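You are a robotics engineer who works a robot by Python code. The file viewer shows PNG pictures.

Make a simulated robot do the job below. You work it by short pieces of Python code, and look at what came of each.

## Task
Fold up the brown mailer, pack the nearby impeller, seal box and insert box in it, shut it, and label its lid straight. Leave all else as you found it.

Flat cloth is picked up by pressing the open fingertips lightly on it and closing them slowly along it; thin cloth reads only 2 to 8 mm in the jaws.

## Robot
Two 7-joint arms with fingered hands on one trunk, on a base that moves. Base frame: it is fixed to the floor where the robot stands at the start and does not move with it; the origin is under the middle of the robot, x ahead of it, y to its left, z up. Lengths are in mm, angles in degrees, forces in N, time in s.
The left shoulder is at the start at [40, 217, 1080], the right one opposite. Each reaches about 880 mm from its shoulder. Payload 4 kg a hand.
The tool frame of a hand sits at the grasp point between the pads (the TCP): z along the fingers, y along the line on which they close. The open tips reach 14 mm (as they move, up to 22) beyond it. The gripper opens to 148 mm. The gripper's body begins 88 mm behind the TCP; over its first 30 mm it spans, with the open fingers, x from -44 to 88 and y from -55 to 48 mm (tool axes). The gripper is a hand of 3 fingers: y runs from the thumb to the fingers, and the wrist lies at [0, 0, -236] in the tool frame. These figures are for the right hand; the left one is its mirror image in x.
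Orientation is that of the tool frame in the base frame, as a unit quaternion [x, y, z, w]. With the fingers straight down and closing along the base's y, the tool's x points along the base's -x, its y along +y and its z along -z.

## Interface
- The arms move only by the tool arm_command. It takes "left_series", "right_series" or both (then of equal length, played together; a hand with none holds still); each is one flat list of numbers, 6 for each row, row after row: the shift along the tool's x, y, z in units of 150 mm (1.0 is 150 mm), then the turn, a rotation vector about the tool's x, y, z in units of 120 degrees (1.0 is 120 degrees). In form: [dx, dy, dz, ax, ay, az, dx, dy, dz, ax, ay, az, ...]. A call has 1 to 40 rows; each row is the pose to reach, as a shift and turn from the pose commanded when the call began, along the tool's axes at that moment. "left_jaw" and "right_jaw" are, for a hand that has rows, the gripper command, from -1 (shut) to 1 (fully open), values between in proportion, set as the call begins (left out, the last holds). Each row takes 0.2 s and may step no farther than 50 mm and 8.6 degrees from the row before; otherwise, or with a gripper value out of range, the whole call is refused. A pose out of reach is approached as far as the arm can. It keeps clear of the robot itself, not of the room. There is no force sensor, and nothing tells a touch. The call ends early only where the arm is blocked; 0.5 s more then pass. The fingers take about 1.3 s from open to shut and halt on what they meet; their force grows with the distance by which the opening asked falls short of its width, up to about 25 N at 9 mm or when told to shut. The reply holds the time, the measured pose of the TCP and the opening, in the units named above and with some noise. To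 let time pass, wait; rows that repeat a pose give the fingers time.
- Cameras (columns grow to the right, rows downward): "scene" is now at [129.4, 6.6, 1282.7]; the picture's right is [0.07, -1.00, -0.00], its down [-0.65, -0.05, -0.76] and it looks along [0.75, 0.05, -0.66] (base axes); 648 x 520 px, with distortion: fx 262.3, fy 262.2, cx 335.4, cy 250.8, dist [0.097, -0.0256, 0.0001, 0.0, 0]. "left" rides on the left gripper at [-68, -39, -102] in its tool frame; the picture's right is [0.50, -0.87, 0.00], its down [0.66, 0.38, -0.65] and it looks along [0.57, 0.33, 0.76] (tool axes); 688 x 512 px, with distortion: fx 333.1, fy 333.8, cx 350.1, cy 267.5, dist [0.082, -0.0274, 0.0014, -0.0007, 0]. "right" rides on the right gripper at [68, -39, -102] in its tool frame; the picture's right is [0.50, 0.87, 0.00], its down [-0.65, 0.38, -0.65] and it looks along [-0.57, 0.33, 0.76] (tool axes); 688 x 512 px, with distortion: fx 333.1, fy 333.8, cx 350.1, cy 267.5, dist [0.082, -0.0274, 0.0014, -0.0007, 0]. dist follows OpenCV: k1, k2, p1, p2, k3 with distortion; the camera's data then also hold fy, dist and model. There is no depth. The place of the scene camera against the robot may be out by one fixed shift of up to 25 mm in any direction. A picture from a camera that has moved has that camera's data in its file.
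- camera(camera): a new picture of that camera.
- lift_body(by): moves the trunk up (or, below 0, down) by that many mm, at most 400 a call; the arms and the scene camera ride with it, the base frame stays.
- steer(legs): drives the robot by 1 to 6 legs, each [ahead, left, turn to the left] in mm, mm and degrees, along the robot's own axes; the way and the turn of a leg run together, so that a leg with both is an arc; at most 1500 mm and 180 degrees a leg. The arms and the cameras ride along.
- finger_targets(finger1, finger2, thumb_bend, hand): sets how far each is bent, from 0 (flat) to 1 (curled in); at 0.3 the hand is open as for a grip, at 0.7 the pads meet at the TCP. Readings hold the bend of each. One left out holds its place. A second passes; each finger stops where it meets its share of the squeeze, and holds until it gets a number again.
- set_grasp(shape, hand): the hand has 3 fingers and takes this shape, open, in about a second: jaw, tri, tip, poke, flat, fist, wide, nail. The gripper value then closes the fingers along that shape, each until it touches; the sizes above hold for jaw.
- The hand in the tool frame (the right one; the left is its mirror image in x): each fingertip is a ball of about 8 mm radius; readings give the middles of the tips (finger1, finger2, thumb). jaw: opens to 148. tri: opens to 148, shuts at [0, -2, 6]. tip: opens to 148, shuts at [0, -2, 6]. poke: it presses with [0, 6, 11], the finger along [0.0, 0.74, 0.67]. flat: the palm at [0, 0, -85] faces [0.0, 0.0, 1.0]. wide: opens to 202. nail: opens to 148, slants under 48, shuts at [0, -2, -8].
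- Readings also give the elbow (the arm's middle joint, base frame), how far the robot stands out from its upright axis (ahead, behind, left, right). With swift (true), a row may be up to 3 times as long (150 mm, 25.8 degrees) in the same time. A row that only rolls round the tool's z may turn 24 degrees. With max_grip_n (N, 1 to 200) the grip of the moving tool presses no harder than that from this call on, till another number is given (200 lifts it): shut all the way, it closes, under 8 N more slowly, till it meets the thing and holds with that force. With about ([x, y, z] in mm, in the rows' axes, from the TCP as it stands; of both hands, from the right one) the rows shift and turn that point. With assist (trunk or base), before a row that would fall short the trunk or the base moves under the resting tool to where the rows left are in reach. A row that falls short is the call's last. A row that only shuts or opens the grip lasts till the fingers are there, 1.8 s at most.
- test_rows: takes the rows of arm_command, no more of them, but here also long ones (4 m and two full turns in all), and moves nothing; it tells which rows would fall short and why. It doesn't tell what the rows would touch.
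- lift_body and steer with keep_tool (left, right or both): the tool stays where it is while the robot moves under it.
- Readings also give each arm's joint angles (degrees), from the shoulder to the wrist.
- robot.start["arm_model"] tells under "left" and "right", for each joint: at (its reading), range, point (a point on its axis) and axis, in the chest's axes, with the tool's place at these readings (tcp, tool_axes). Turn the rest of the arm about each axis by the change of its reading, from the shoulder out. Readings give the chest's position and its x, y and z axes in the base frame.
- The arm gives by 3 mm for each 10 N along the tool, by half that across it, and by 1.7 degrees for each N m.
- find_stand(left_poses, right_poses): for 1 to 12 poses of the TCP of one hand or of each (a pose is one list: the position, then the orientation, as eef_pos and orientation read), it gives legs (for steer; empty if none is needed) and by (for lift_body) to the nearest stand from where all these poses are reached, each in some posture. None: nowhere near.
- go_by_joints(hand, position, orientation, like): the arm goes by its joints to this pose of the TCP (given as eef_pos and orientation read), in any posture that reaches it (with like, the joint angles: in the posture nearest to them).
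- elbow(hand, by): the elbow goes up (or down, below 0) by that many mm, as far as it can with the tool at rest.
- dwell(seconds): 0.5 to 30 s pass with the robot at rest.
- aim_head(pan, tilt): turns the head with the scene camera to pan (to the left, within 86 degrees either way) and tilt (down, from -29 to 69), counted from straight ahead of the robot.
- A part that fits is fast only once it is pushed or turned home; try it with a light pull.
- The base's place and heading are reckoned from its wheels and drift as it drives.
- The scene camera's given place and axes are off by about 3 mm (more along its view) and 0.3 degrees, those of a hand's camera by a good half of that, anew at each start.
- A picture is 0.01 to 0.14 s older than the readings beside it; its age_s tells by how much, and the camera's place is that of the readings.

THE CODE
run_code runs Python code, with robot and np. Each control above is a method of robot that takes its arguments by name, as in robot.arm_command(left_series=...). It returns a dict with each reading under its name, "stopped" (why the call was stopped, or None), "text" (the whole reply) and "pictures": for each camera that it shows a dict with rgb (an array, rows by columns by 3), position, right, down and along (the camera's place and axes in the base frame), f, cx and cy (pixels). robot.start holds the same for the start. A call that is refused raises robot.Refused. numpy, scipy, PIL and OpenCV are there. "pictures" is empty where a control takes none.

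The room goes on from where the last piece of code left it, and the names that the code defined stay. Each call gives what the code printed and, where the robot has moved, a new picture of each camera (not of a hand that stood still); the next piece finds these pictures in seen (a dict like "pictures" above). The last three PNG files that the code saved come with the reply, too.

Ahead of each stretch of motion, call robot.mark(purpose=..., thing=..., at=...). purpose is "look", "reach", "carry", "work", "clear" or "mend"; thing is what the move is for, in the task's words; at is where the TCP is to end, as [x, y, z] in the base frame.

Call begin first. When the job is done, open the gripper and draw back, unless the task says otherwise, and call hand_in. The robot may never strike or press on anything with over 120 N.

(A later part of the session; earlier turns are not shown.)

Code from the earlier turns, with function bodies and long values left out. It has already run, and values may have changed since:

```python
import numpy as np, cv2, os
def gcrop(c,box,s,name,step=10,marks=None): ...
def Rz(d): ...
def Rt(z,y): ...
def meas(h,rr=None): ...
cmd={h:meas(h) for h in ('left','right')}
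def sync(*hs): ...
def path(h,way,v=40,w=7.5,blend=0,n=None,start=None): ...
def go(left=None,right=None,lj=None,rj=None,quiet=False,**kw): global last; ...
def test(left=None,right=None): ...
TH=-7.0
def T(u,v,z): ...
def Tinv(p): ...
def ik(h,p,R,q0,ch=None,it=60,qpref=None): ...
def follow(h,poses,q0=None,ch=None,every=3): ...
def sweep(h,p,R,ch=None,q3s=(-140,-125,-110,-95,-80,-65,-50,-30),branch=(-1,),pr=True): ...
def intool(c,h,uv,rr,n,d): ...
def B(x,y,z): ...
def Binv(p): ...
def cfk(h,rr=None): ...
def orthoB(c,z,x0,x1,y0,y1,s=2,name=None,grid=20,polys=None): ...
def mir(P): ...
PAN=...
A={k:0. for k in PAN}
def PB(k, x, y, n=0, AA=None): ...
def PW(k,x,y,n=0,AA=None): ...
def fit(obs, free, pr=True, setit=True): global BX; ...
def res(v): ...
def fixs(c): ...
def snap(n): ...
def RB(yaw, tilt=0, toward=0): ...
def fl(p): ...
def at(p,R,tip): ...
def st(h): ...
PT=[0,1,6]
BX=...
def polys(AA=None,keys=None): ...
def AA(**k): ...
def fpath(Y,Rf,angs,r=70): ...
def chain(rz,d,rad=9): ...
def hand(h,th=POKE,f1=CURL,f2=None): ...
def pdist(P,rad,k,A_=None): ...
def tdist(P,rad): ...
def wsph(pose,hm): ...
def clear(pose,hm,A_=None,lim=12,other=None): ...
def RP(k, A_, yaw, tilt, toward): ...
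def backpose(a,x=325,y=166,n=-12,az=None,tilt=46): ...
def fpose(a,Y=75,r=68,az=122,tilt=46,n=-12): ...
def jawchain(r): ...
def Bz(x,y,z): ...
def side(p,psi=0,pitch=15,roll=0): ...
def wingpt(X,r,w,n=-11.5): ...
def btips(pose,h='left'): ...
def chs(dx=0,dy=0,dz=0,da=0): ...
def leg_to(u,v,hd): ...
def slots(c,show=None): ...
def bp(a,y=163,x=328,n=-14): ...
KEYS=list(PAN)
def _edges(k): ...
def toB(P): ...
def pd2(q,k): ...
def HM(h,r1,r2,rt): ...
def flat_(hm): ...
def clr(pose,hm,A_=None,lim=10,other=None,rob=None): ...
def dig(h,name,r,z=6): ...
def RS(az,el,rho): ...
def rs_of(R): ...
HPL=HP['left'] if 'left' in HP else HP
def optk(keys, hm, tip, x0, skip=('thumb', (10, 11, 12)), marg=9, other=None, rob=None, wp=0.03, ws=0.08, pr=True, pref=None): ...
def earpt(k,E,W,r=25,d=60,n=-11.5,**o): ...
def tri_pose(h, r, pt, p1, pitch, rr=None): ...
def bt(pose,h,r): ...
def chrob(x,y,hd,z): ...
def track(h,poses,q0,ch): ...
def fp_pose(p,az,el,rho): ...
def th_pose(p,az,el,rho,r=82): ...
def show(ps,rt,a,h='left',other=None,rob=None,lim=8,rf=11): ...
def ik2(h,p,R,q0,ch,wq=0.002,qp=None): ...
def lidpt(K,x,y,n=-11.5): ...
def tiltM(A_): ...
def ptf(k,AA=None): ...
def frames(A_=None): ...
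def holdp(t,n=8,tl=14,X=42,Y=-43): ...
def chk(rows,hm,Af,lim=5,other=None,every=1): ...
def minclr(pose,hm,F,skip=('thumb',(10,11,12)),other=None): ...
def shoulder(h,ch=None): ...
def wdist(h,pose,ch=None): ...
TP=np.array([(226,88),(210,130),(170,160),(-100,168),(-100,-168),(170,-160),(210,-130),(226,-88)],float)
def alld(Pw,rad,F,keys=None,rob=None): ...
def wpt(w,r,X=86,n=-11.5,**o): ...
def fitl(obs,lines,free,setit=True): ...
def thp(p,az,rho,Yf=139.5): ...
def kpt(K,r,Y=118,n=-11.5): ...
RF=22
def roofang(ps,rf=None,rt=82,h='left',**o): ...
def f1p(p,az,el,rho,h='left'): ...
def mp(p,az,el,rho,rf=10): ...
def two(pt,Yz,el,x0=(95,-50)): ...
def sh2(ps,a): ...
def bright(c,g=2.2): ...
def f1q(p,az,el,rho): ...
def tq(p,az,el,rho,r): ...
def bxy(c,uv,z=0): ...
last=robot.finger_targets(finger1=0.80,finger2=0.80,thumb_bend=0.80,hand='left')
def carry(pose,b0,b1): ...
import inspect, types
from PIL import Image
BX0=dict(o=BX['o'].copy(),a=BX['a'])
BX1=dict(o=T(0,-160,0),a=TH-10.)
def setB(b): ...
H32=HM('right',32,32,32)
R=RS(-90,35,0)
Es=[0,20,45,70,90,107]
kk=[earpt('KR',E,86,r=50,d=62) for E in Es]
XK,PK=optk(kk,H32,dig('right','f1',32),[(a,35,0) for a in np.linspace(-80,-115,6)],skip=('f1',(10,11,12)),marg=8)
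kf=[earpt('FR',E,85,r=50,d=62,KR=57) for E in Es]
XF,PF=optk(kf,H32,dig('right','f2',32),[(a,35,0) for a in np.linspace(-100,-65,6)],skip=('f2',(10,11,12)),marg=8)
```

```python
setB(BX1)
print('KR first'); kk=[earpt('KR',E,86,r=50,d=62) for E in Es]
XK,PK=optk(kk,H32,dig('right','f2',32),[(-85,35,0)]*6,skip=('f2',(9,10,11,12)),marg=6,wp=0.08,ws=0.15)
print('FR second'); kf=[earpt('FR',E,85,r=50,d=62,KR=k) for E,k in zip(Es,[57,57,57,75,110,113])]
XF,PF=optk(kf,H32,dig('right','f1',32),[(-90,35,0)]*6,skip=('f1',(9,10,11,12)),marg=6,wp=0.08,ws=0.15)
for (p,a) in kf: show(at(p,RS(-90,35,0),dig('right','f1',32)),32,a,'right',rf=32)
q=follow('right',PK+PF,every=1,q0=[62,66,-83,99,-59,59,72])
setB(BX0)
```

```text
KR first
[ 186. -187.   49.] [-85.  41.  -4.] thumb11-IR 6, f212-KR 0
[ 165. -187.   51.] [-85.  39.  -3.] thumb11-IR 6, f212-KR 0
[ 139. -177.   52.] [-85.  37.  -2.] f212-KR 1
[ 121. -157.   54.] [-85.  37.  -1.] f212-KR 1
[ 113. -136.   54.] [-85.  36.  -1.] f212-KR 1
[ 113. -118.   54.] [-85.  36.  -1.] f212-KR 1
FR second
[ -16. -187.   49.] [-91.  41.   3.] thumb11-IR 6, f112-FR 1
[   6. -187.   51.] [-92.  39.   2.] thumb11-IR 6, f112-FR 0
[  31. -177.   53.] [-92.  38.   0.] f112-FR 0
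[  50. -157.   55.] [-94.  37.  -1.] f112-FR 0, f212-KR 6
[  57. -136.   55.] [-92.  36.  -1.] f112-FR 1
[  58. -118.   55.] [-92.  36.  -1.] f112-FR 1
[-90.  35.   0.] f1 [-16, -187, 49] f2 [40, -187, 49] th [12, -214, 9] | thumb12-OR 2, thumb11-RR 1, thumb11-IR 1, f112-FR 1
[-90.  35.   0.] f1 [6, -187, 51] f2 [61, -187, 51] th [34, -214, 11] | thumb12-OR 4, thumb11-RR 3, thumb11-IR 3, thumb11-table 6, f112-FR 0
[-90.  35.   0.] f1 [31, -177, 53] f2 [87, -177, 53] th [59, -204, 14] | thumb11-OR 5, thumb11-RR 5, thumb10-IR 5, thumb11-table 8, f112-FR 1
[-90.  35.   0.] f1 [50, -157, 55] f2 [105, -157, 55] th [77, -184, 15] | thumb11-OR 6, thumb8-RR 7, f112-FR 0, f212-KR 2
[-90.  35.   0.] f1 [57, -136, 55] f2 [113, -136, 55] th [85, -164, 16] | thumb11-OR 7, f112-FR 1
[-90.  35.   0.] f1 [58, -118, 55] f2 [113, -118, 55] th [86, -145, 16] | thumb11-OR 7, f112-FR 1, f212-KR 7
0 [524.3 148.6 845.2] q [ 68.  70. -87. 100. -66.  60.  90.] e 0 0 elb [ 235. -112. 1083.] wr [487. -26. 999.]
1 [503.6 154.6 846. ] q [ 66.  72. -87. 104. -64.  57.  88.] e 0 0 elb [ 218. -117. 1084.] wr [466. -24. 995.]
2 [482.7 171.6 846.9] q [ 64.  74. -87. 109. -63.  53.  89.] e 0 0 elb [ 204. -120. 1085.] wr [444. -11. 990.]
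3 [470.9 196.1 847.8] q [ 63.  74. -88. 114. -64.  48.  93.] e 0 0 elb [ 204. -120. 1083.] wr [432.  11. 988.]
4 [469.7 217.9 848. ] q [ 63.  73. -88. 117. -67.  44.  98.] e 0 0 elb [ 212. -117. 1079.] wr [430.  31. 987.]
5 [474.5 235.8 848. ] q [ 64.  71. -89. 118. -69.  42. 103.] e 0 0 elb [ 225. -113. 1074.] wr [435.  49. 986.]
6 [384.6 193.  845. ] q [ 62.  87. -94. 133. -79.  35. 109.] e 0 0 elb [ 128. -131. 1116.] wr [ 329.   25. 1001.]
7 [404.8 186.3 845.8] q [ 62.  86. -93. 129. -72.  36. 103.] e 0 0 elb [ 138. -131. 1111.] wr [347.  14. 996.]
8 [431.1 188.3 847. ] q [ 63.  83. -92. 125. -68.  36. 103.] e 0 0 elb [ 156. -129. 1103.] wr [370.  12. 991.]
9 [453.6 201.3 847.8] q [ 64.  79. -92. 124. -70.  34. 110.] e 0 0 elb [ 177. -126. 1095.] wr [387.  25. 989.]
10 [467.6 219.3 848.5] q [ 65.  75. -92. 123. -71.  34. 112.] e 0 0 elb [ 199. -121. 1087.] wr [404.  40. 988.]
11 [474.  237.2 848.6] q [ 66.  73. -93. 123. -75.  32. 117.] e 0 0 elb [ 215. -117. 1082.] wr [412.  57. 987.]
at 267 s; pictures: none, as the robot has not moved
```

```python
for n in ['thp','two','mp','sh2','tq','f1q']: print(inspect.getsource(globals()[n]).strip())
for nm in ['RP_','RP2','K5','K6','TT','T1','KA','K7','K8','K']:
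    v=globals()[nm]; print(nm,type(v),len(v) if hasattr(v,'__len__') else '')
    try:
        for ps in v:
            if isinstance(ps,tuple) and len(ps)==2 and np.shape(ps[1])==(3,3):
                f=lambda t:np.round(toB(ps[0]+ps[1]@t)).astype(int).tolist()
                print('   ',np.round(rs_of(ps[1])),'tcp',f(np.zeros(3)),'f1',f(dig('left','f1',32)),'th',f(dig('left','thumb',32)))
            else: print('   ',str(ps)[:100])
    except Exception as e: print(e)
print('RF',RF)
for h in ['left','right']: print(h,toB(cmd[h][0]),toB(meas(h)[0]),rs_of(cmd[h][1]))
```

```text
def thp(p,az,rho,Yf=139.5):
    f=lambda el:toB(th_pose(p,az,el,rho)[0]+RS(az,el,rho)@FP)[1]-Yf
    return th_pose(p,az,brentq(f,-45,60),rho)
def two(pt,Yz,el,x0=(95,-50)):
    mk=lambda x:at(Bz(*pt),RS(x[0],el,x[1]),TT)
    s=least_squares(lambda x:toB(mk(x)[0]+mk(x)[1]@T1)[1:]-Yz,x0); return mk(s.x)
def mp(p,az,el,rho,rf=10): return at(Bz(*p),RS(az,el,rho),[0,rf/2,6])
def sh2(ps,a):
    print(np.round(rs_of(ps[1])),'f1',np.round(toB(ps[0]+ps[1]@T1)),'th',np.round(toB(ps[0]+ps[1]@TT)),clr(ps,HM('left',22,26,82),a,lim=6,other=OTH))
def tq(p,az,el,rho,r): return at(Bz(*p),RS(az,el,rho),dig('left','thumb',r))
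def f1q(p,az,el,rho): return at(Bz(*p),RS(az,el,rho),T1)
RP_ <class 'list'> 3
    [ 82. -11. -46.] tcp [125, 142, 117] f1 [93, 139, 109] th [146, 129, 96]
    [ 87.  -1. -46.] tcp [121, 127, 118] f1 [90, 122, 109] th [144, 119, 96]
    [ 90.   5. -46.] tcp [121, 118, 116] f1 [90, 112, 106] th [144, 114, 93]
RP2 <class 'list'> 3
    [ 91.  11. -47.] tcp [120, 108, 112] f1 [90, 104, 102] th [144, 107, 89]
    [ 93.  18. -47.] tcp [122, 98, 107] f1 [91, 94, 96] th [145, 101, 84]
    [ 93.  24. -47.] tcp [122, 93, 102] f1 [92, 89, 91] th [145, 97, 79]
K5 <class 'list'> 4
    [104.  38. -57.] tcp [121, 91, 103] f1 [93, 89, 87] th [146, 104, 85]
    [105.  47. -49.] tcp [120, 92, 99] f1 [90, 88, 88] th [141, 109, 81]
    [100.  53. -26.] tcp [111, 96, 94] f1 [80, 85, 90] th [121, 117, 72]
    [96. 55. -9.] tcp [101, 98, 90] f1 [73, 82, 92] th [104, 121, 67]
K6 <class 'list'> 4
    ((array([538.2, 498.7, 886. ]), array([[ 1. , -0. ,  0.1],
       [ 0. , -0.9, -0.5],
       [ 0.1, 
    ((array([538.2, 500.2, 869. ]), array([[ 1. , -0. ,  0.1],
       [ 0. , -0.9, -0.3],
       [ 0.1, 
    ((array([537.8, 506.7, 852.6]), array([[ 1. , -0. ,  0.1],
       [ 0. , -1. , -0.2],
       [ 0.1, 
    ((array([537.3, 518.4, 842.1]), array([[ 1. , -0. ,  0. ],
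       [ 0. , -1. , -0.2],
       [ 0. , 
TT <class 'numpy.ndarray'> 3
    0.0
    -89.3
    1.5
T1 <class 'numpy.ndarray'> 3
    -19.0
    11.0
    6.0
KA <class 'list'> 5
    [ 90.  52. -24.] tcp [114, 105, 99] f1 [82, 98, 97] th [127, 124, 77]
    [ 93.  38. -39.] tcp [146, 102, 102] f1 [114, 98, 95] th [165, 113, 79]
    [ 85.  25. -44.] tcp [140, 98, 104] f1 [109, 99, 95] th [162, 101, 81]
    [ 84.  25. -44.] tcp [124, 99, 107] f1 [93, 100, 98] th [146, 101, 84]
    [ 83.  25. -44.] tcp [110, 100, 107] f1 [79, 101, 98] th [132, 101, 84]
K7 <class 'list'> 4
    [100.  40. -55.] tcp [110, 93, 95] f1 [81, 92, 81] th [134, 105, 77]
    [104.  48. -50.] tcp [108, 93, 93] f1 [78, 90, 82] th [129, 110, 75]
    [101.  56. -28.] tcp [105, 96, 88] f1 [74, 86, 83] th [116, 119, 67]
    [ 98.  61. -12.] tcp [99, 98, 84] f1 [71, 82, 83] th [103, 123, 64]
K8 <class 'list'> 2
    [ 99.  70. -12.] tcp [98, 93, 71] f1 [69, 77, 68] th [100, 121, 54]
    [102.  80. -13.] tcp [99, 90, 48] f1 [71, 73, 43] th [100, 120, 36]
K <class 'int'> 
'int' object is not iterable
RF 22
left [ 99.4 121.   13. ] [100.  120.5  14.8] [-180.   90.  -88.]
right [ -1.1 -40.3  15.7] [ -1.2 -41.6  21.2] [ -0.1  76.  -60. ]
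at 267 s; pictures: none, as the robot has not moved
```

```python
setB(BX1)
F2=dig('right','f2',32); F1=dig('right','f1',32); THB=dig('right','thumb',32)
def rp(p,az,el,rho=0,tip=None): return at(Bz(*p),RS(az,el,rho),F2 if tip is None else tip)
def shr(ps,a,lim=7,other=None): show(ps,32,a,'right',rf=32,lim=lim,other=other)
a0=AA(KR=90,FR=90)
seq=[(rp((113,-118,55),-88,40),a0),(rp((100,-230,70),-92,35),a0),(rp((30,-325,25),-105,15),a0),(rp((16,-318,-22),-108,8),a0),(rp((22,-280,-22),-108,8),a0),
 (rp((24,-275,20),-108,8),AA(KR=90,FR=90,OR=9,RR=4,IR=4)),(rp((35,-255,62),-104,10),AA(KR=90,FR=90,OR=22,RR=9,IR=9)),
 (rp((80,-215,90),-96,12),AA(KR=90,FR=90,OR=42,RR=15,IR=15)),(rp((110,-160,112),-90,10),AA(KR=90,FR=90,OR=68,RR=15,IR=15)),(rp((113,-130,116),-90,10),AA(KR=90,FR=90,OR=88,RR=8,IR=8)),
 (rp((113,-92,92),-90,55),AA(KR=90,FR=90,OR=88,RR=45,IR=45)),(rp((113,-74,45),-90,82),AA(KR=90,FR=90,OR=88,RR=70,IR=70)),(rp((113,-76,14),-90,88),AA(KR=90,FR=90,OR=88,RR=75,IR=75))]
for ps,a in seq: shr(ps,a)
rows=path('right',[s[0] for s in seq[1:]],start=seq[0][0],v=30,w=6)
q=follow('right',rows,every=2,q0=[66,73,-93,123,-75,32,117])
print('left hook')
for rt,rf,t,Yt in [(82,82,24,-42),(82,40,24,-42),(82,40,30,-48),(82,82,30,-48),(82,20,30,-48)]:
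    ps=at(Bz(86,Yt,8),RS(90,90-t,0),dig('left','thumb',rt)); e=57 if rf>60 else 88
    show(ps,rt,AA(KR=e,FR=e),'left',rf=rf,lim=12)
print(ik('left',*ps,last['left_joint angles'])[:3], wdist('left',ps))
setB(BX0)
```

```text
[-88.  40.   0.] f1 [58, -120, 55] f2 [113, -118, 55] th [86, -150, 18] | f110-FR -9, f29-KR -9
[-92.  35.  -0.] f1 [45, -228, 70] f2 [100, -230, 70] th [71, -257, 31] | 
[-105.   15.    0.] f1 [-24, -311, 25] f2 [30, -325, 25] th [0, -330, -21] | 
[-108.    8.   -0.] f1 [-37, -301, -22] f2 [16, -318, -22] th [-12, -316, -70] | 
[-108.    8.   -0.] f1 [-31, -263, -22] f2 [22, -280, -22] th [-6, -278, -70] | f28-IR 0
[-108.    8.   -0.] f1 [-29, -258, 20] f2 [24, -275, 20] th [-4, -273, -28] | f28-IR -3
[-104.   10.    0.] f1 [-19, -242, 62] f2 [35, -255, 62] th [6, -256, 15] | f212-IR -4
[-96.  12.   0.] f1 [25, -209, 90] f2 [80, -215, 90] th [51, -222, 43] | f112-IR -5, f212-IR 0
[-90.  10.   0.] f1 [55, -160, 112] f2 [110, -160, 112] th [82, -168, 65] | thumb12-OR 2, thumb12-RR 5, f112-IR -7, f212-IR -7
[-90.  10.   0.] f1 [58, -130, 116] f2 [113, -130, 116] th [85, -138, 69] | thumb12-OR -3, thumb12-RR 7, f112-IR -5, f212-IR -5
[-90.  55.  -0.] f1 [58, -92, 92] f2 [113, -92, 92] th [85, -131, 64] | thumb12-FR 4, thumb12-KR 4, thumb12-OR -8, f112-IR -8, f212-IR -8
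[-90.  82.  -0.] f1 [58, -74, 45] f2 [113, -74, 45] th [85, -122, 38] | thumb11-FR 1, thumb11-KR 1, thumb10-OR -9, f112-IR -1, f212-IR -1
[-90.  88.   0.] f1 [58, -76, 14] f2 [113, -76, 14] th [85, -124, 12] | thumb12-base 4, thumb11-FR -1, thumb11-KR -1, thumb10-OR -9, thumb2-RR 1, f112-base 6, f111-IR -5, f212-base 6, f211-IR -5
0 [462.6 209.8 853.2] q [ 67.  76. -92. 122. -73.  40. 108.] e 0 0 elb [ 198. -122. 1093.] wr [ 412.   33. 1001.]
2 [438.8 157.2 860.4] q [ 63.  84. -90. 119. -58.  44.  89.] e 0 0 elb [ 146. -130. 1110.] wr [379. -24. 999.]
4 [402.7 118.7 849.3] q [ 56.  92. -93. 115. -34.  44.  59.] e 0 0 elb [ 103. -131. 1127.] wr [323. -71. 965.]
6 [358.   89.8 825.6] q [  51.   94. -106.  109.   -7.   54.   21.] e 0 0 elb [  87. -129. 1130.] wr [ 250. -104.  905.]
8 [330.5  84.  785.8] q [  45.   86. -117.   99.    8.   71.   -9.] e 0 0 elb [ 114. -129. 1095.] wr [ 202. -109.  830.]
10 [342.7 123.  766. ] q [  42.   80. -118.  100.   16.   69.  -17.] e 0 0 elb [ 139. -124. 1063.] wr [209. -68. 799.]
12 [351.5 132.6 821.1] q [  49.   88. -116.  111.   13.   59.   -6.] e 0 0 elb [ 110. -130. 1103.] wr [222. -61. 856.]
14 [383.7 150.2 861.6] q [  56.   90. -109.  116.    1.   50.   17.] e 0 0 elb [ 107. -130. 1115.] wr [276. -55. 906.]
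16 [429.6 175.1 885.2] q [  63.   84. -104.  114.   -9.   49.   36.] e 0 0 elb [ 144. -130. 1103.] wr [346. -40. 932.]
18 [465.9 215.8 902. ] q [  67.   77. -102.  113.  -11.   46.   43.] e 0 0 elb [ 190. -123. 1089.] wr [398.  -6. 943.]
20 [474.1 236.9 901.8] q [  76.   75. -108.  119.  -21.   34.   62.] e 0 0 elb [ 206. -122. 1102.] wr [409.  23. 975.]
22 [476.4 244.3 898.3] q [  95.   72. -123.  124.  -42.   26.   92.] e 0 0 elb [ 228. -118. 1136.] wr [ 417.   49. 1016.]
24 [478.7 251.8 894.8] q [ 115.   62. -142.  128.  -59.   20.  119.] e 0 0 elb [ 271.  -98. 1196.] wr [ 427.   83. 1051.]
26 [481.  259.2 891.3] q [ 119.   53. -143.  130.  -85.   25.  151.] e 0 0 elb [ 309.  -70. 1233.] wr [ 440.  124. 1080.]
28 [483.2 266.6 876.7] q [ 121.   42. -144.  130.  -98.   31.  169.] e 0 0 elb [ 355.  -25. 1263.] wr [ 454.  170. 1090.]
30 [485.5 274.  859.9] q [ 106.   41. -123.  128. -111.   60.  169.] e 0 0 elb [ 385.  -18. 1207.] wr [ 469.  221. 1089.]
32 [486.1 276.1 822.4] q [ 100.   33. -121.  124. -117.   73.  170.] e 0 0 elb [ 426.   25. 1183.] wr [ 484.  268. 1058.]
left hook
[90. 66.  0.] f1 [15, -154, 58] f2 [157, -154, 58] th [86, -42, 8] | thumb12-base 0, thumb12-table 3, f18-FR -9, f28-KR -9
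[90. 66.  0.] f1 [51, -135, 49] f2 [121, -135, 49] th [86, -42, 8] | thumb12-base 0, thumb12-table 3, f17-FR -8, f27-KR -8
[90. 60.  0.] f1 [51, -136, 59] f2 [121, -136, 59] th [86, -48, 8] | thumb12-base 0, thumb12-table 3, f18-FR -7, f28-KR -7
[90. 60.  0.] f1 [15, -155, 70] f2 [157, -155, 70] th [86, -48, 8] | thumb12-base 0, thumb12-table 3, f110-FR -6, f210-KR -5
[90. 60.  0.] f1 [69, -128, 54] f2 [103, -128, 54] th [86, -48, 8] | thumb12-base 0, thumb12-table 3, f111-FR -8, f211-KR -8
(array([  65.7,    6.2,  -74.9,  101.8, -133.3,   91.3,  141.8]), np.float64(9.823675119105725e-05), np.float64(1.7369310925120224e-05)) 457.06583017782276
at 267 s; pictures: none, as the robot has not moved
```

```python
setB(BX1)
def earang(ps,hm,k,parts=('f1','f2'),**o):
    n,P,rad=flat_(hm); m=np.isin(n,parts); W=P[m]@ps[1].T+ps[0]
    for E in np.arange(125,-1,-1.):
        D_=alld(W,rad[m],frames(AA(**{**o,k:E})),keys=[k])
        if D_[k].min()<0: return E+1
def wingmax(ps,hm):
    n,P,rad=flat_(hm); W=P@ps[1].T+ps[0]
    for w in np.arange(0,110,1.):
        D_=alld(W,rad,frames(AA(OR=w,RR=w*0.2,IR=w*0.2)),keys=['OR','RR','IR'])
        if min(D_[k].min() for k in ['OR','RR','IR'])<0: return w
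def hookp(Yt,t,rt=82,z=8,X=86): return at(Bz(X,Yt,z),RS(90,90-t,0),dig('left','thumb',rt))
for t in (18,22,26,30):
  for Yt in (-42,-48,-54,-60):
    ps=hookp(Yt,t); s=''
    for rf in (82,60,45,35,25):
        hm=HM('left',rf,rf,82); s+=' | r%d %s/%s'%(rf,earang(ps,hm,'FR'),earang(ps,hm,'KR'))
    print(t,Yt,s,'wingmax',wingmax(ps,HM('left',35,35,82)),wingmax(ps,HM('left',25,25,82)))
setB(BX0)
```

```text
18 -42  | r82 80.0/80.0 | r60 84.0/84.0 | r45 90.0/90.0 | r35 93.0/93.0 | r25 97.0/97.0 wingmax 67.0 72.0
18 -48  | r82 70.0/70.0 | r60 75.0/74.0 | r45 82.0/81.0 | r35 86.0/85.0 | r25 90.0/90.0 wingmax 59.0 64.0
18 -54  | r82 62.0/61.0 | r60 67.0/66.0 | r45 74.0/74.0 | r35 79.0/79.0 | r25 84.0/84.0 wingmax 52.0 56.0
18 -60  | r82 55.0/54.0 | r60 60.0/59.0 | r45 67.0/66.0 | r35 73.0/73.0 | r25 79.0/79.0 wingmax 46.0 50.0
22 -42  | r82 82.0/81.0 | r60 87.0/87.0 | r45 95.0/96.0 | r35 99.0/100.0 | r25 102.0/102.0 wingmax 73.0 78.0
22 -48  | r82 71.0/70.0 | r60 78.0/77.0 | r45 87.0/87.0 | r35 91.0/92.0 | r25 95.0/95.0 wingmax 66.0 70.0
22 -54  | r82 62.0/61.0 | r60 69.0/68.0 | r45 79.0/79.0 | r35 84.0/84.0 | r25 89.0/88.0 wingmax 59.0 63.0
22 -60  | r82 54.0/53.0 | r60 62.0/61.0 | r45 71.0/71.0 | r35 77.0/76.0 | r25 82.0/82.0 wingmax 54.0 57.0
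26 -42  | r82 82.0/82.0 | r60 92.0/93.0 | r45 100.0/101.0 | r35 103.0/104.0 | r25 105.0/106.0 wingmax 78.0 81.0
26 -48  | r82 70.0/69.0 | r60 82.0/82.0 | r45 92.0/92.0 | r35 96.0/96.0 | r25 99.0/99.0 wingmax 72.0 76.0
26 -54  | r82 61.0/59.0 | r60 72.0/72.0 | r45 84.0/84.0 | r35 89.0/89.0 | r25 93.0/93.0 wingmax 65.0 69.0
26 -60  | r82 53.0/51.0 | r60 64.0/63.0 | r45 76.0/76.0 | r35 82.0/81.0 | r25 87.0/86.0 wingmax 60.0 63.0
30 -42  | r82 85.0/85.0 | r60 96.0/97.0 | r45 103.0/104.0 | r35 106.0/107.0 | r25 109.0/110.0 wingmax 83.0 83.0
30 -48  | r82 72.0/72.0 | r60 85.0/86.0 | r45 95.0/95.0 | r35 99.0/99.0 | r25 103.0/104.0 wingmax 77.0 80.0
30 -54  | r82 62.0/61.0 | r60 76.0/76.0 | r45 87.0/87.0 | r35 92.0/92.0 | r25 97.0/97.0 wingmax 71.0 74.0
30 -60  | r82 53.0/52.0 | r60 68.0/67.0 | r45 79.0/79.0 | r35 85.0/85.0 | r25 91.0/91.0 wingmax 66.0 69.0
at 267 s; pictures: none, as the robot has not moved
```

```python
setB(BX0)
p,R=cmd['right']
r1=path('right',[(p+Rz(BX['a'])@[-3,0,25],R),(p+Rz(BX['a'])@[-3,-15,108],R)],v=40,blend=10)
pl0=(cmd['left'][0]+[0,0,2],cmd['left'][1])
def bxi(f): return dict(o=BX0['o']+(BX1['o']-BX0['o'])*f,a=BX0['a']+(BX1['a']-BX0['a'])*f)
fs=[0.08,0.24,0.42,0.6,0.78,0.92,1]
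pl=[carry(pl0,BX0,bxi(f)) for f in fs]; pl+=[(pl[-1][0]-[0,0,3],pl[-1][1]),(pl[-1][0]-[0,0,6.5],pl[-1][1])]
setB(BX1)
WAIT=rp((160,-252,85),-88,40)
r2=path('right',[rp((85,-150,140),-80,62),WAIT],start=r1[-1],v=35,w=6.5,blend=40)
print(len(r1),len(r2),len(pl))
for i,ps in enumerate(r2):
    setB(bxi(fs[min(i,6)])); print(i,np.round(toB(ps[0])),clr(ps,HM('right',32,60,60) if i<2 else H32,A,lim=15))
setB(BX0)
chk(r1,HM('right',10,82,82),A,lim=5)
t=test(left=[cmd['left']]*(len(r1)-1)+[pl0]+pl,right=r1+r2)
q=follow('right',r1+r2)
```

```text
3 12 9
0 [ -2. -71. 125.] 
1 [  4. -87. 127.] 
2 [  12. -101.  129.] 
3 [  23. -115.  131.] 
4 [  35. -128.  132.] 
5 [  47. -141.  134.] 
6 [  57. -155.  135.] 
7 [  66. -175.  132.] 
8 [  81. -198.  121.] 
9 [  98. -221.  106.] 
10 [ 115. -245.   91.] 
11 [ 133. -268.   77.] 
  0 f112-F 0
  1 f112-F -3
every row is in reach
left fingertips at the last pose, as now bent (base frame): [[554.0, 472.0, 806.0], [565.0, 468.0, 805.0], [565.0, 489.0, 805.0]]
right fingertips at the last pose, as now bent (base frame): [[475.0, 99.0, 877.0], [557.0, 104.0, 905.0], [467.0, 47.0, 811.0]]
0 [443.3 354.1 854.9] q [  86.   23.  -96.  117. -116.  105.  111.] e 0 0 elb [ 461.   82. 1110.] wr [ 500.  357. 1084.]
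3 [443.4 324.5 928.5] q [  92.   31.  -89.  121. -109.  108.  112.] e 0 0 elb [ 438.   38. 1151.] wr [ 496.  311. 1158.]
6 [441.7 274.7 933.7] q [  86.   47.  -81.  128. -108.  101.  119.] e 0 0 elb [ 368.  -43. 1128.] wr [ 474.  214. 1159.]
9 [440.5 224.1 938.2] q [  80.   64.  -74.  131. -103.   91.  124.] e 0 0 elb [ 278.  -99. 1114.] wr [ 441.  124. 1152.]
12 [460.5 149.  909.2] q [ 66.  79. -72. 119. -86.  72. 106.] e 0 0 elb [ 183. -126. 1108.] wr [ 430.    3. 1091.]
14 [480.2  94.2 879.6] q [ 57.  81. -73. 103. -66.  67.  82.] e 0 0 elb [ 167. -128. 1100.] wr [ 434.  -80. 1031.]
at 267 s; pictures: scene
```

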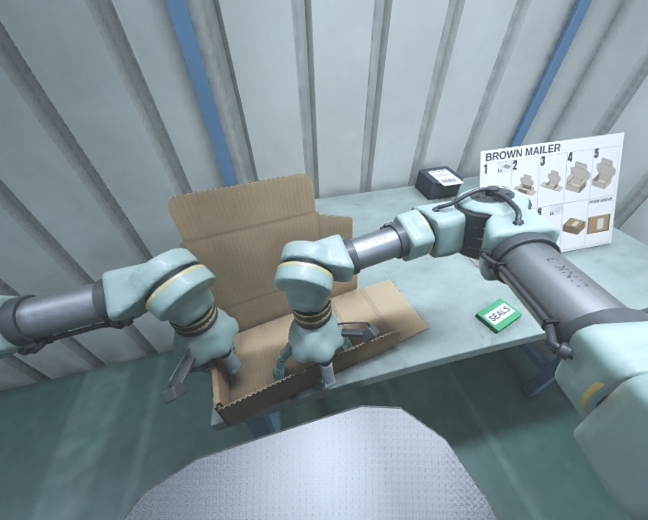

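```python
setB(BX1); r2=path('right',[rp((85,-150,140),-80,62),WAIT],start=r1[-1],v=38,w=7.6,blend=40); setB(BX0)
robot.mark(purpose='clear',thing='brown mailer',at=r1[-1][0].tolist())
go(right=r1,left=[cmd['left'],cmd['left'],pl0],quiet=True)
robot.mark(purpose='carry',thing='brown mailer',at=pl[-1][0].tolist())
go(left=pl,right=r2,rj=-0.35)
setB(BX1); st('left'); st('right')
cs=snap('scene'); cr=snap('right')
gcrop(cs,(150,150,480,440),3,'a.png',step=1000,marks=polys())
gcrop(cr,(0,0,688,512),1.5,'b.png',step=1000,marks=polys())
```

```text
left pos [562.2 474.  816.9] err [ 0.3 -1.9  5.4] rot err 0.8 w 6.0 q [  78.7   25.   -91.1  108.1 -136.2  106.9  131.3] elb [ 530.6  751.8 1070.5]
    tips [[555.3, 467.2, 813.6], [567.8, 466.4, 812.6], [565.8, 485.6, 812.2]] bend [0.71, 0.7, 0.66]
right pos [478.4  90.1 876.7] err [-1.8 -4.1 -2.9] rot err 0.2 w 48.3 q [ 55.2  81.4 -70.6 104.1 -66.3  67.5  81.4] elb [ 163.8 -127.5 1099.1]
    tips [[456.3, 111.8, 884.6], [509.1, 97.3, 884.6], [474.7, 74.6, 847.9]] bend [0.57, 0.57, 0.57]
clock 272.2 stopped None chest [118.2, 450.4, 1138.1]
   box tips [[95.6, 110.7, 10.6], [107.8, 113.7, 9.6], [100.2, 131.5, 9.2]] tool [[-5.0, 8.4, 3.2], [7.3, 6.0, 4.3], [0.5, -12.1, 4.8]]
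   box tips [[104.8, -258.0, 81.6], [159.5, -256.5, 81.6], [133.3, -288.2, 44.9]] tool [[26.9, 15.9, 6.7], [-27.8, 15.6, 6.2], [-0.4, -32.3, 6.3]]
at 272 s; pictures: scene, right, left, a.png, b.png
```

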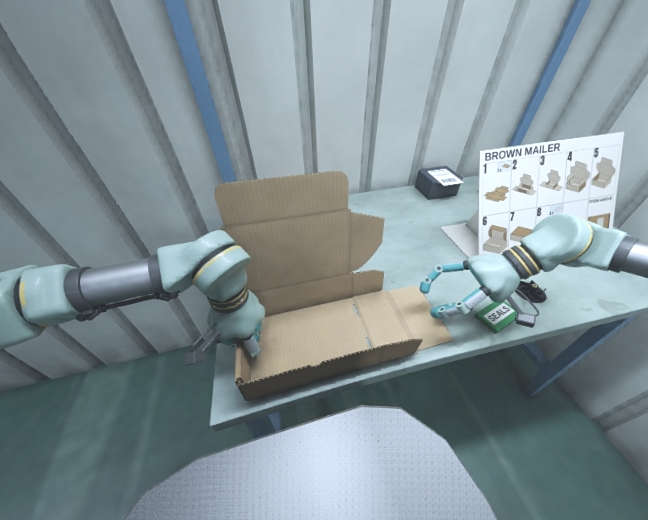

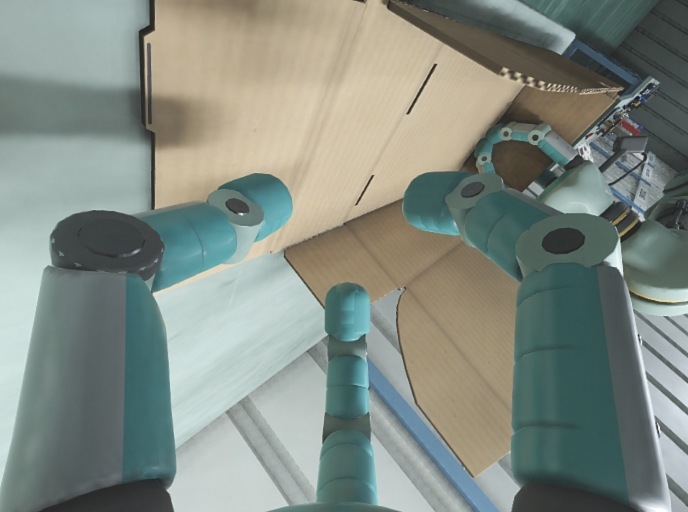

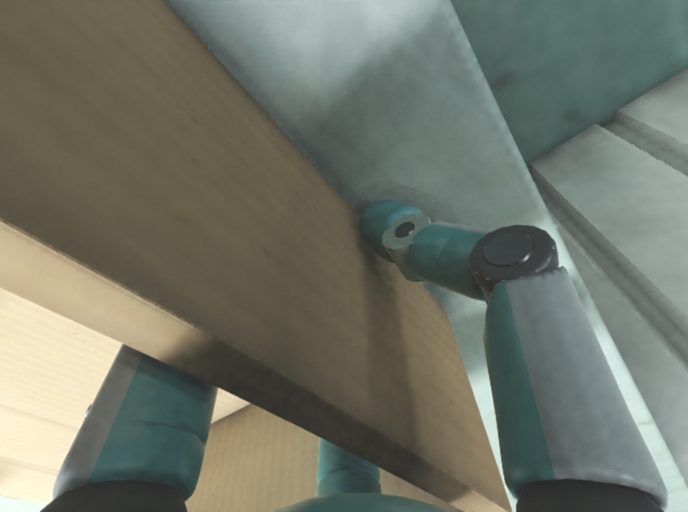

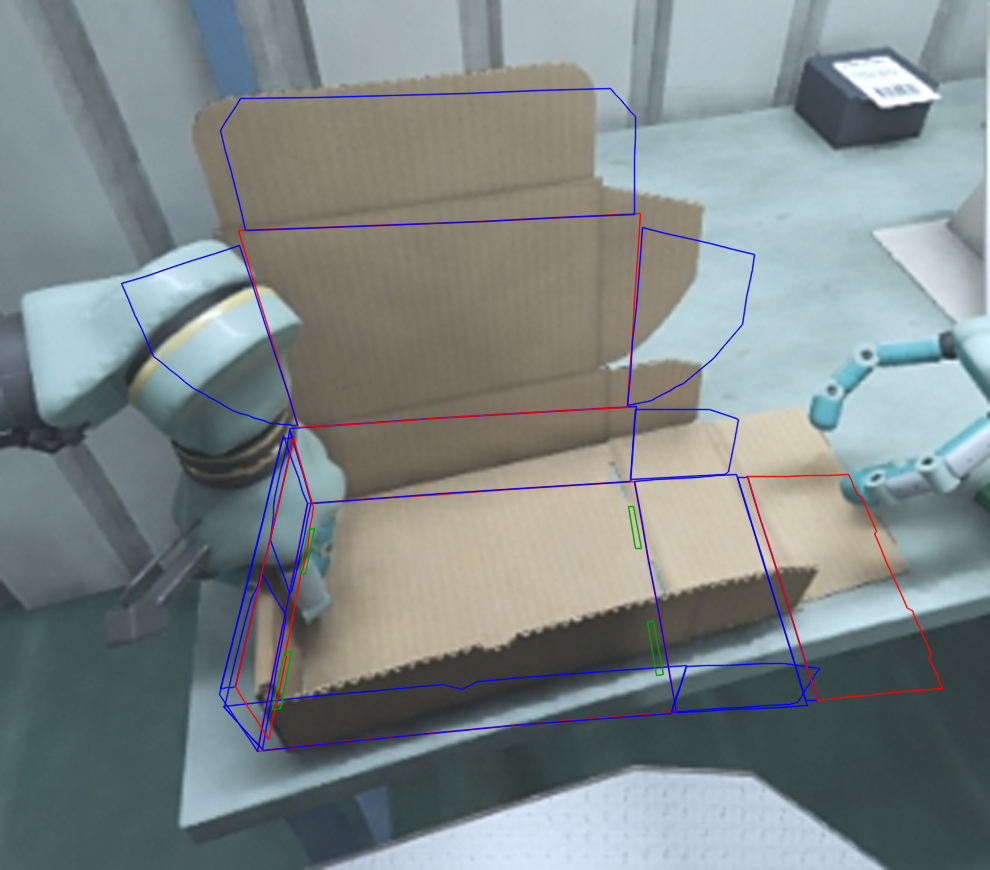

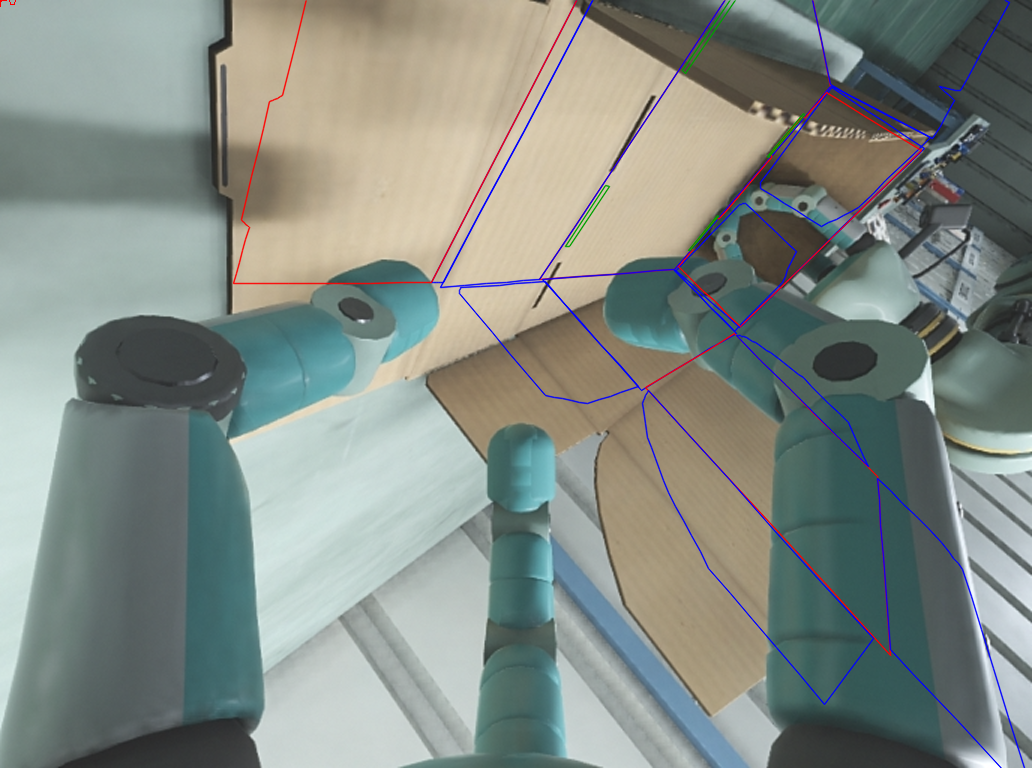

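```python
def sc(x,y,box=(150,150),s=3): return (box[0]+(x+.5)/s-.5,box[1]+(y+.5)/s-.5)
obs=[(cr,(421,89),'base',40.5,-121.75),(cr,(365,190),'base',131,-121.75),(cs,sc(907,568),'IR',5,-299.25),(cs,sc(803,408),'IR',166.5,-299.25),(cs,sc(287,750),'base',0,128,-3)]
fitl(obs,[],['x','y','a'])
o=slots(cr); print(len(o))
gcrop(cs,(150,150,480,440),3,'a.png',step=1000,marks=polys())
gcrop(cr,(0,0,688,512),1.5,'b.png',step=1000,marks=polys())
print('rel',BX['a']-TH, 'robot',Binv(list(last['robot x, y, heading'][:2])+[0]))
st('left'); st('right')
```

```text
o [450.1 365.2   0. ] T [  21.4 -181.5] a -7.0 {} res [2.3 1.4 3.3 4.6 3.9] []
0
rel 0.028121995755544305 robot [-345.1   45.2    0. ]
   box tips [[92.0, 114.0, 10.6], [104.5, 114.7, 9.6], [100.2, 133.6, 9.2]] tool [[-5.0, 8.4, 3.2], [7.3, 6.0, 4.3], [0.5, -12.1, 4.8]]
   box tips [[36.9, -250.8, 81.6], [91.0, -258.8, 81.6], [59.6, -285.5, 44.9]] tool [[26.9, 15.9, 6.7], [-27.8, 15.6, 6.2], [-0.4, -32.3, 6.3]]
at 272 s; pictures: a.png, b.png
```

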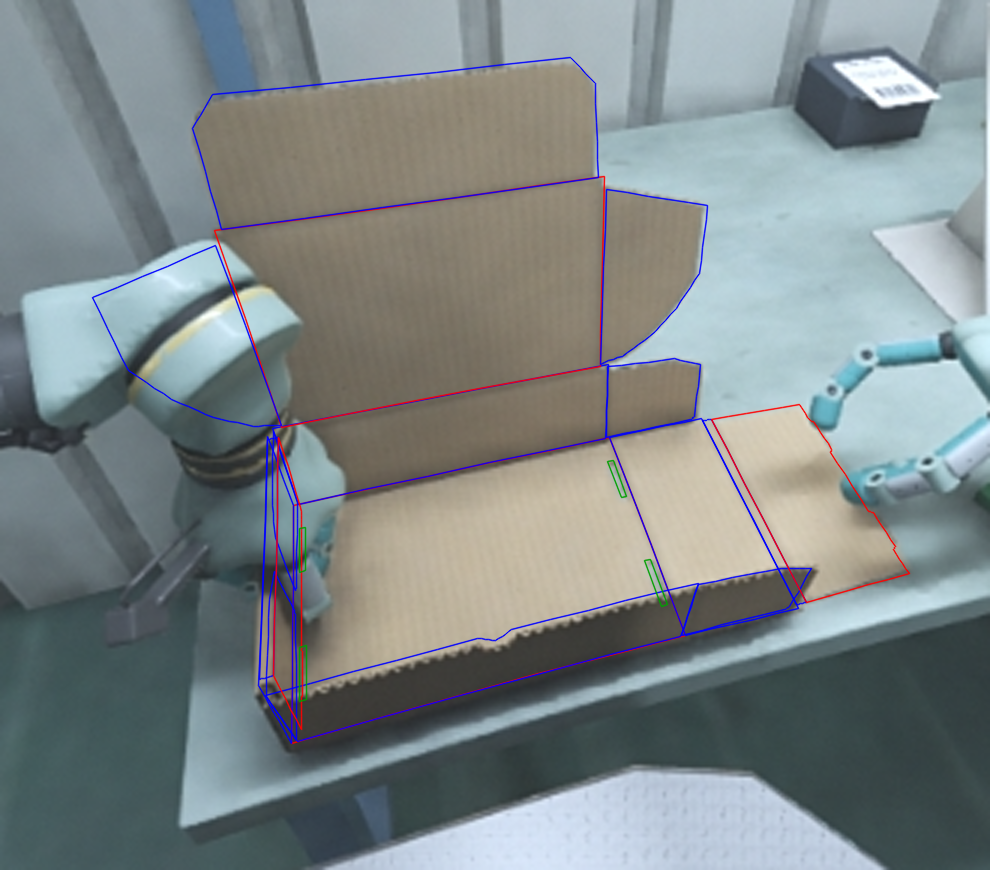

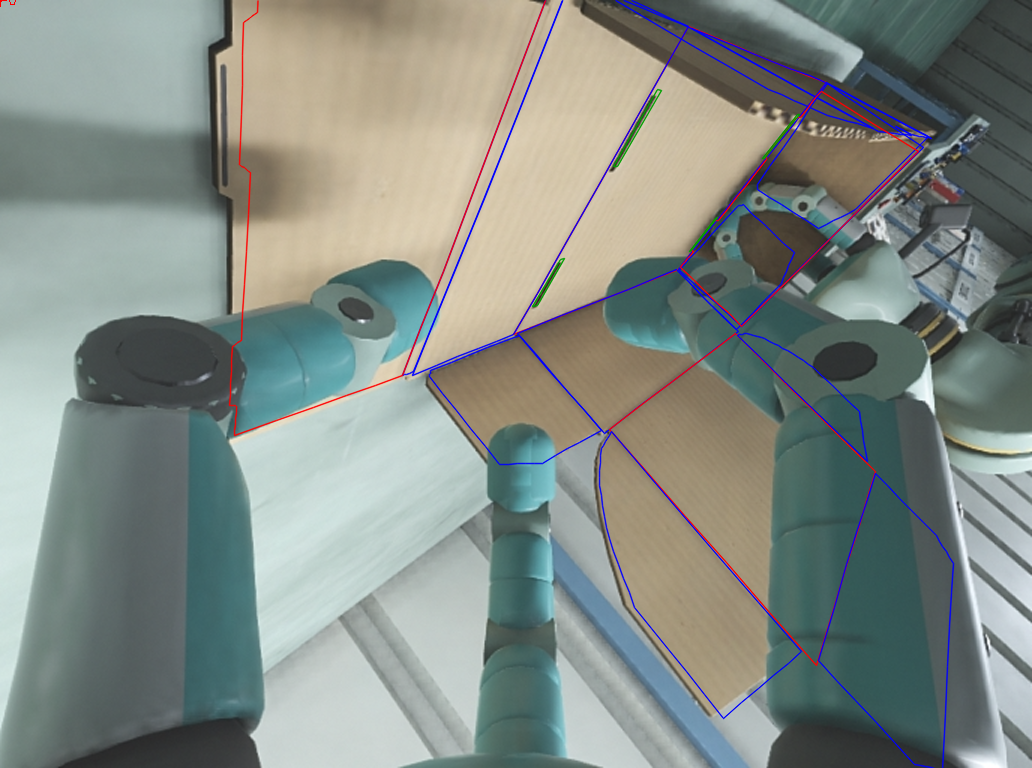

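```python
s15=lambda x,y:((x+.5)/1.5-.5,(y+.5)/1.5-.5)
obs=[(cr,s15(632,133),'base',40.5,-121.75),(cr,s15(547,285),'base',131,-121.75),(cr,s15(231,44),'IR',24,-299.25),(cr,s15(232,198),'IR',57,-299.25),(cr,s15(426,378),'KR',173.5,-203.6),(cr,s15(710,716),'DR',388,-193.3),
 (cs,sc(907,568),'IR',5,-299.25),(cs,sc(803,408),'IR',166.5,-299.25)]
fitl(obs,[],['x','y','a','K'])
sync('right')
BXa=dict(o=BX['o'].copy(),a=BX['a']); Wp=meas('left')[0]*[1,1,0]
def bxr(d): return dict(o=Wp+Rz(d)@(BXa['o']-Wp),a=BXa['a']+d)
RE=lambda:RS(-88,40,0)
def ep(k,E,tip,r=53,d=62,n=-11.5,**o): p,a=earpt(k,E,A[k[0]],r=r,d=d,n=n,**o); return at(p,RE(),tip)
w1=at(Bz(200,-236,58),RS(-92,40,0),F2); w2=at(ep('KR',0,F2,d=58,n=-21)[0]+RE()@F2,RS(-92,40,0),F2)
ra=path('right',[w1,w2],v=38,blend=24)
chk(ra,H32,A,lim=8)
rb=[]
for d,E in [(-1.5,4),(-4.5,8),(-7.5,10),(-10.5,10)]:
    setB(bxr(d)); rb.append(ep('KR',E,F2,d=58))
print('end box T',Tinv(BX['o']),'corner T',Tinv(B(5,-299,0)))
setB(BXa)
rb=path('right',rb,start=ra[-1],v=16)
lup=(cmd['left'][0]+[0,0,5],cmd['left'][1])
t=test(right=ra+rb); print(len(ra),len(rb))
```

```text
o [448.7 361.6   0. ] T [  20.4 -185.3] a -6.1 {'K': 85} res [0.6 1.  3.  3.1 2.3 2.  2.3 7.2] []
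  4 thumb12-KR 2, thumb12-OR 6, thumb11-RR 6, thumb11-IR 6
end box T [  -0.8 -165.2    0. ] corner T [ -45.8 -460.8    0. ]
every row is in reach
right fingertips at the last pose, as now bent (base frame): [[496.0, 175.0, 857.0], [550.0, 160.0, 857.0], [515.0, 138.0, 821.0]]
5 5
at 272 s; pictures: scene
```

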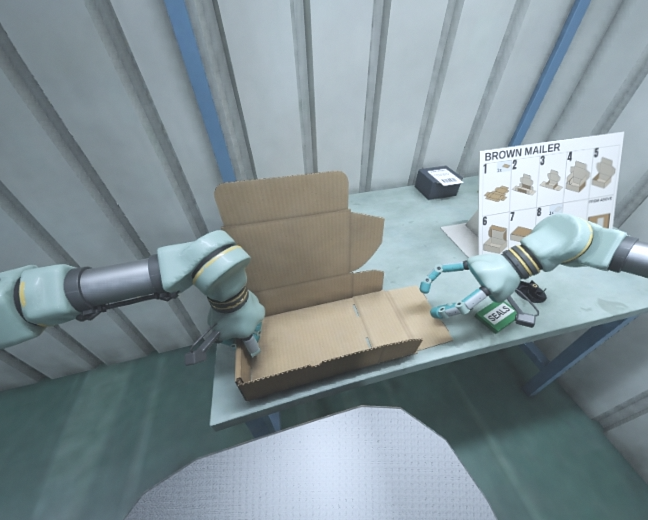

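```python
RE=lambda:RS(-89,43,0)
w1=at(Bz(198,-238,58),RS(-92,43,0),F2); w2=at(ep('KR',0,F2,d=61,n=-20)[0]+RE()@F2,RS(-92,43,0),F2)
ra=path('right',[w1,w2],v=36,blend=24); chk(ra,H32,A,lim=6)
rb=[]
for d,E in [(-1.5,4),(-4.5,8),(-7.5,10),(-11,10)]:
    setB(bxr(d)); rb.append(ep('KR',E,F2,d=60))
setB(BXa)
rb=path('right',rb,start=ra[-1],v=16)
L_=cmd['left']; ldn=(L_[0]-[0,0,2],L_[1])
robot.mark(purpose='reach',thing='brown mailer: back right ear',at=ra[-1][0].tolist())
go(right=ra,left=[L_,L_,lup],quiet=True)
st('right')
robot.mark(purpose='work',thing='brown mailer',at=rb[-1][0].tolist())
go(right=rb+[rb[-1]]*2,left=[lup]*(len(rb))+[L_,ldn])
setB(bxr(-10.5)); st('left'); st('right')
cs=snap('scene'); cr=snap('right')
gcrop(cs,(150,150,480,440),3,'a.png',step=1000,marks=polys())
gcrop(cr,(0,0,688,512),1.5,'b.png',step=1000,marks=polys())
```

```text
box tips [[141.6, -182.5, 52.5], [197.6, -185.0, 52.7], [169.1, -216.4, 17.4]] tool [[28.3, 15.8, 6.5], [-27.8, 15.6, 6.2], [-0.4, -32.3, 6.3]]
left pos [561.9 474.6 815.6] err [-0.  -1.3  6.1] rot err 0.8 w 5.3 q [  78.4   25.   -91.1  108.1 -136.4  106.6  131.3] elb [ 527.1  754.2 1071.1]
    tips [[554.1, 468.2, 812.1], [565.8, 465.3, 812.0], [565.5, 486.2, 810.9]] bend [0.71, 0.71, 0.67]
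right pos [513.8 152.  850. ] err [0.6 3.5 1.9] rot err 0.3 w 47.9 q [ 56.3  72.6 -72.4 108.4 -78.   58.2 100.8] elb [ 212.1 -118.3 1073.3]
    tips [[491.0, 174.9, 857.0], [544.7, 158.7, 857.2], [509.3, 135.1, 822.1]] bend [0.57, 0.57, 0.57]
clock 275.6 stopped None chest [118.8, 448.5, 1140.2]
   box tips [[94.8, 116.0, 9.1], [106.8, 116.6, 9.0], [100.6, 136.5, 7.9]] tool [[-5.9, 8.2, 3.4], [6.1, 8.0, 3.6], [0.5, -12.1, 4.8]]
   box tips [[118.2, -183.1, 54.0], [174.3, -183.2, 54.2], [147.1, -216.0, 19.1]] tool [[28.3, 15.8, 6.5], [-27.8, 15.6, 6.2], [-0.4, -32.3, 6.3]]
at 276 s; pictures: scene, right, a.png, b.png
```

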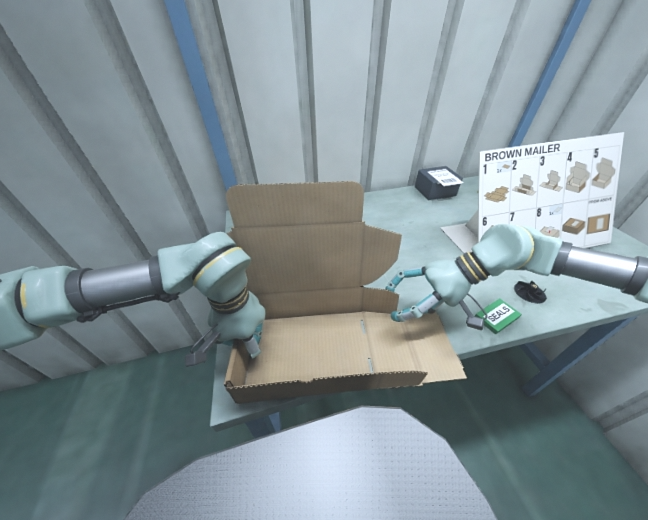

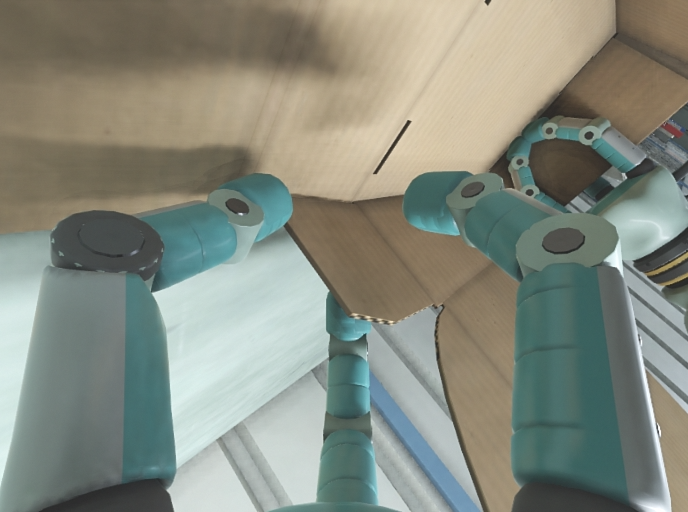

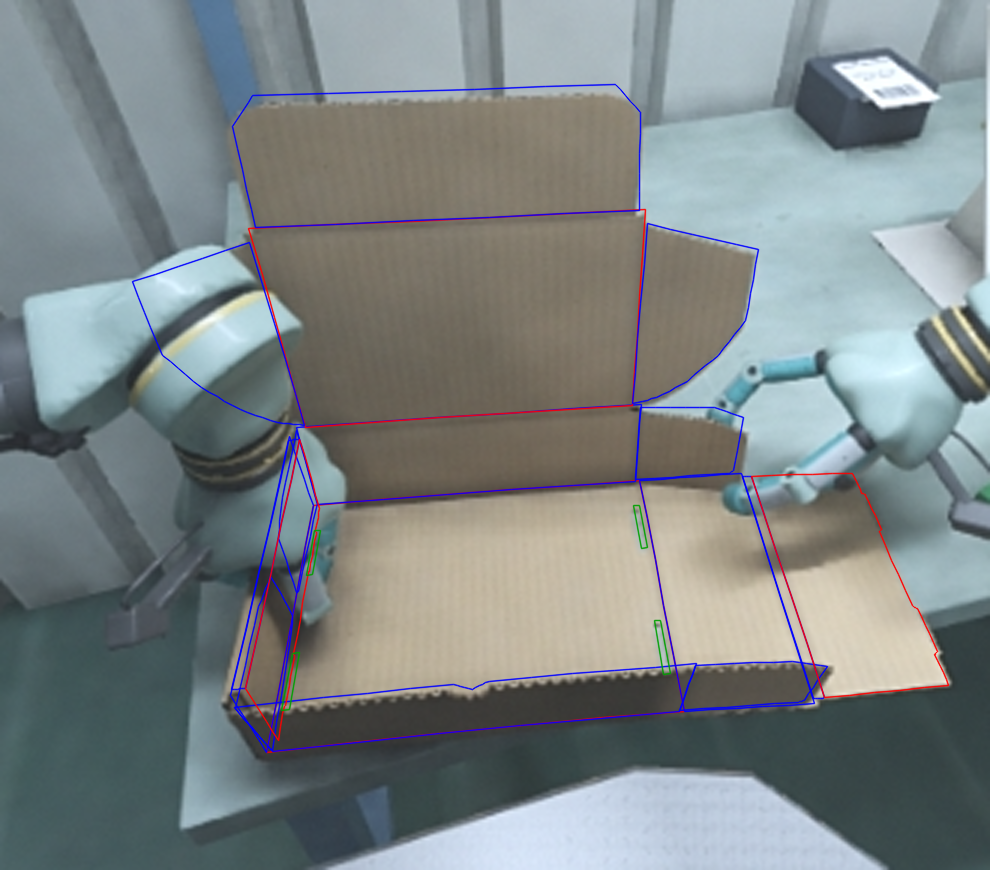

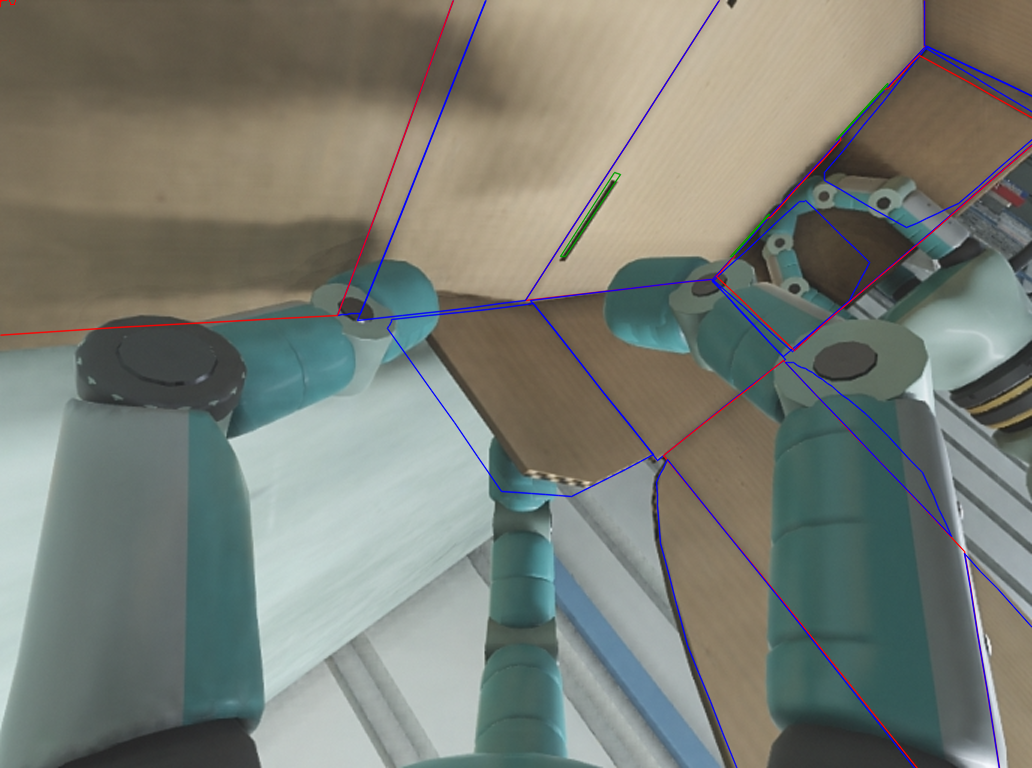

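```python
sync('right'); A['K']=85.5
BX['o']=BX['o']+Rz(BX['a'])@[-1,1,0]
rk=path('right',[ep('KR',E,F2,r=52,d=60,n=-12) for E in (20,35,50,65,80,95,107)],v=20)
chk(rk[-1:],H32,AA(KR=107),lim=5)
robot.mark(purpose='work',thing='brown mailer: back right ear',at=rk[-1][0].tolist())
go(right=rk); st('right')
cs=snap('scene'); cr=snap('right')
gcrop(cs,(150,150,480,440),3,'a.png',step=1000,marks=polys(AA(KR=107)))
gcrop(cr,(0,0,688,512),1.5,'b.png',step=1000,marks=polys(AA(KR=107)))
```

```text
0 f212-KR 1
right pos [476.9 229.6 852.8] err [ 2.1 -1.9  0.8] rot err 0.2 w 48.3 q [ 56.9  70.8 -76.3 124.3 -91.7  48.5 124.6] elb [ 220.8 -115.9 1063.3]
    tips [[453.8, 252.1, 859.9], [505.3, 235.8, 860.2], [472.7, 212.8, 824.8]] bend [0.57, 0.58, 0.57]
clock 277.4 stopped None chest [117.4, 450.0, 1140.7]
   box tips [[61.4, -120.7, 56.9], [115.4, -121.7, 57.2], [90.8, -153.0, 21.8]] tool [[28.3, 15.8, 6.5], [-25.7, 14.6, 4.9], [-0.4, -32.3, 6.3]]
at 277 s; pictures: scene, right, a.png, b.png
```

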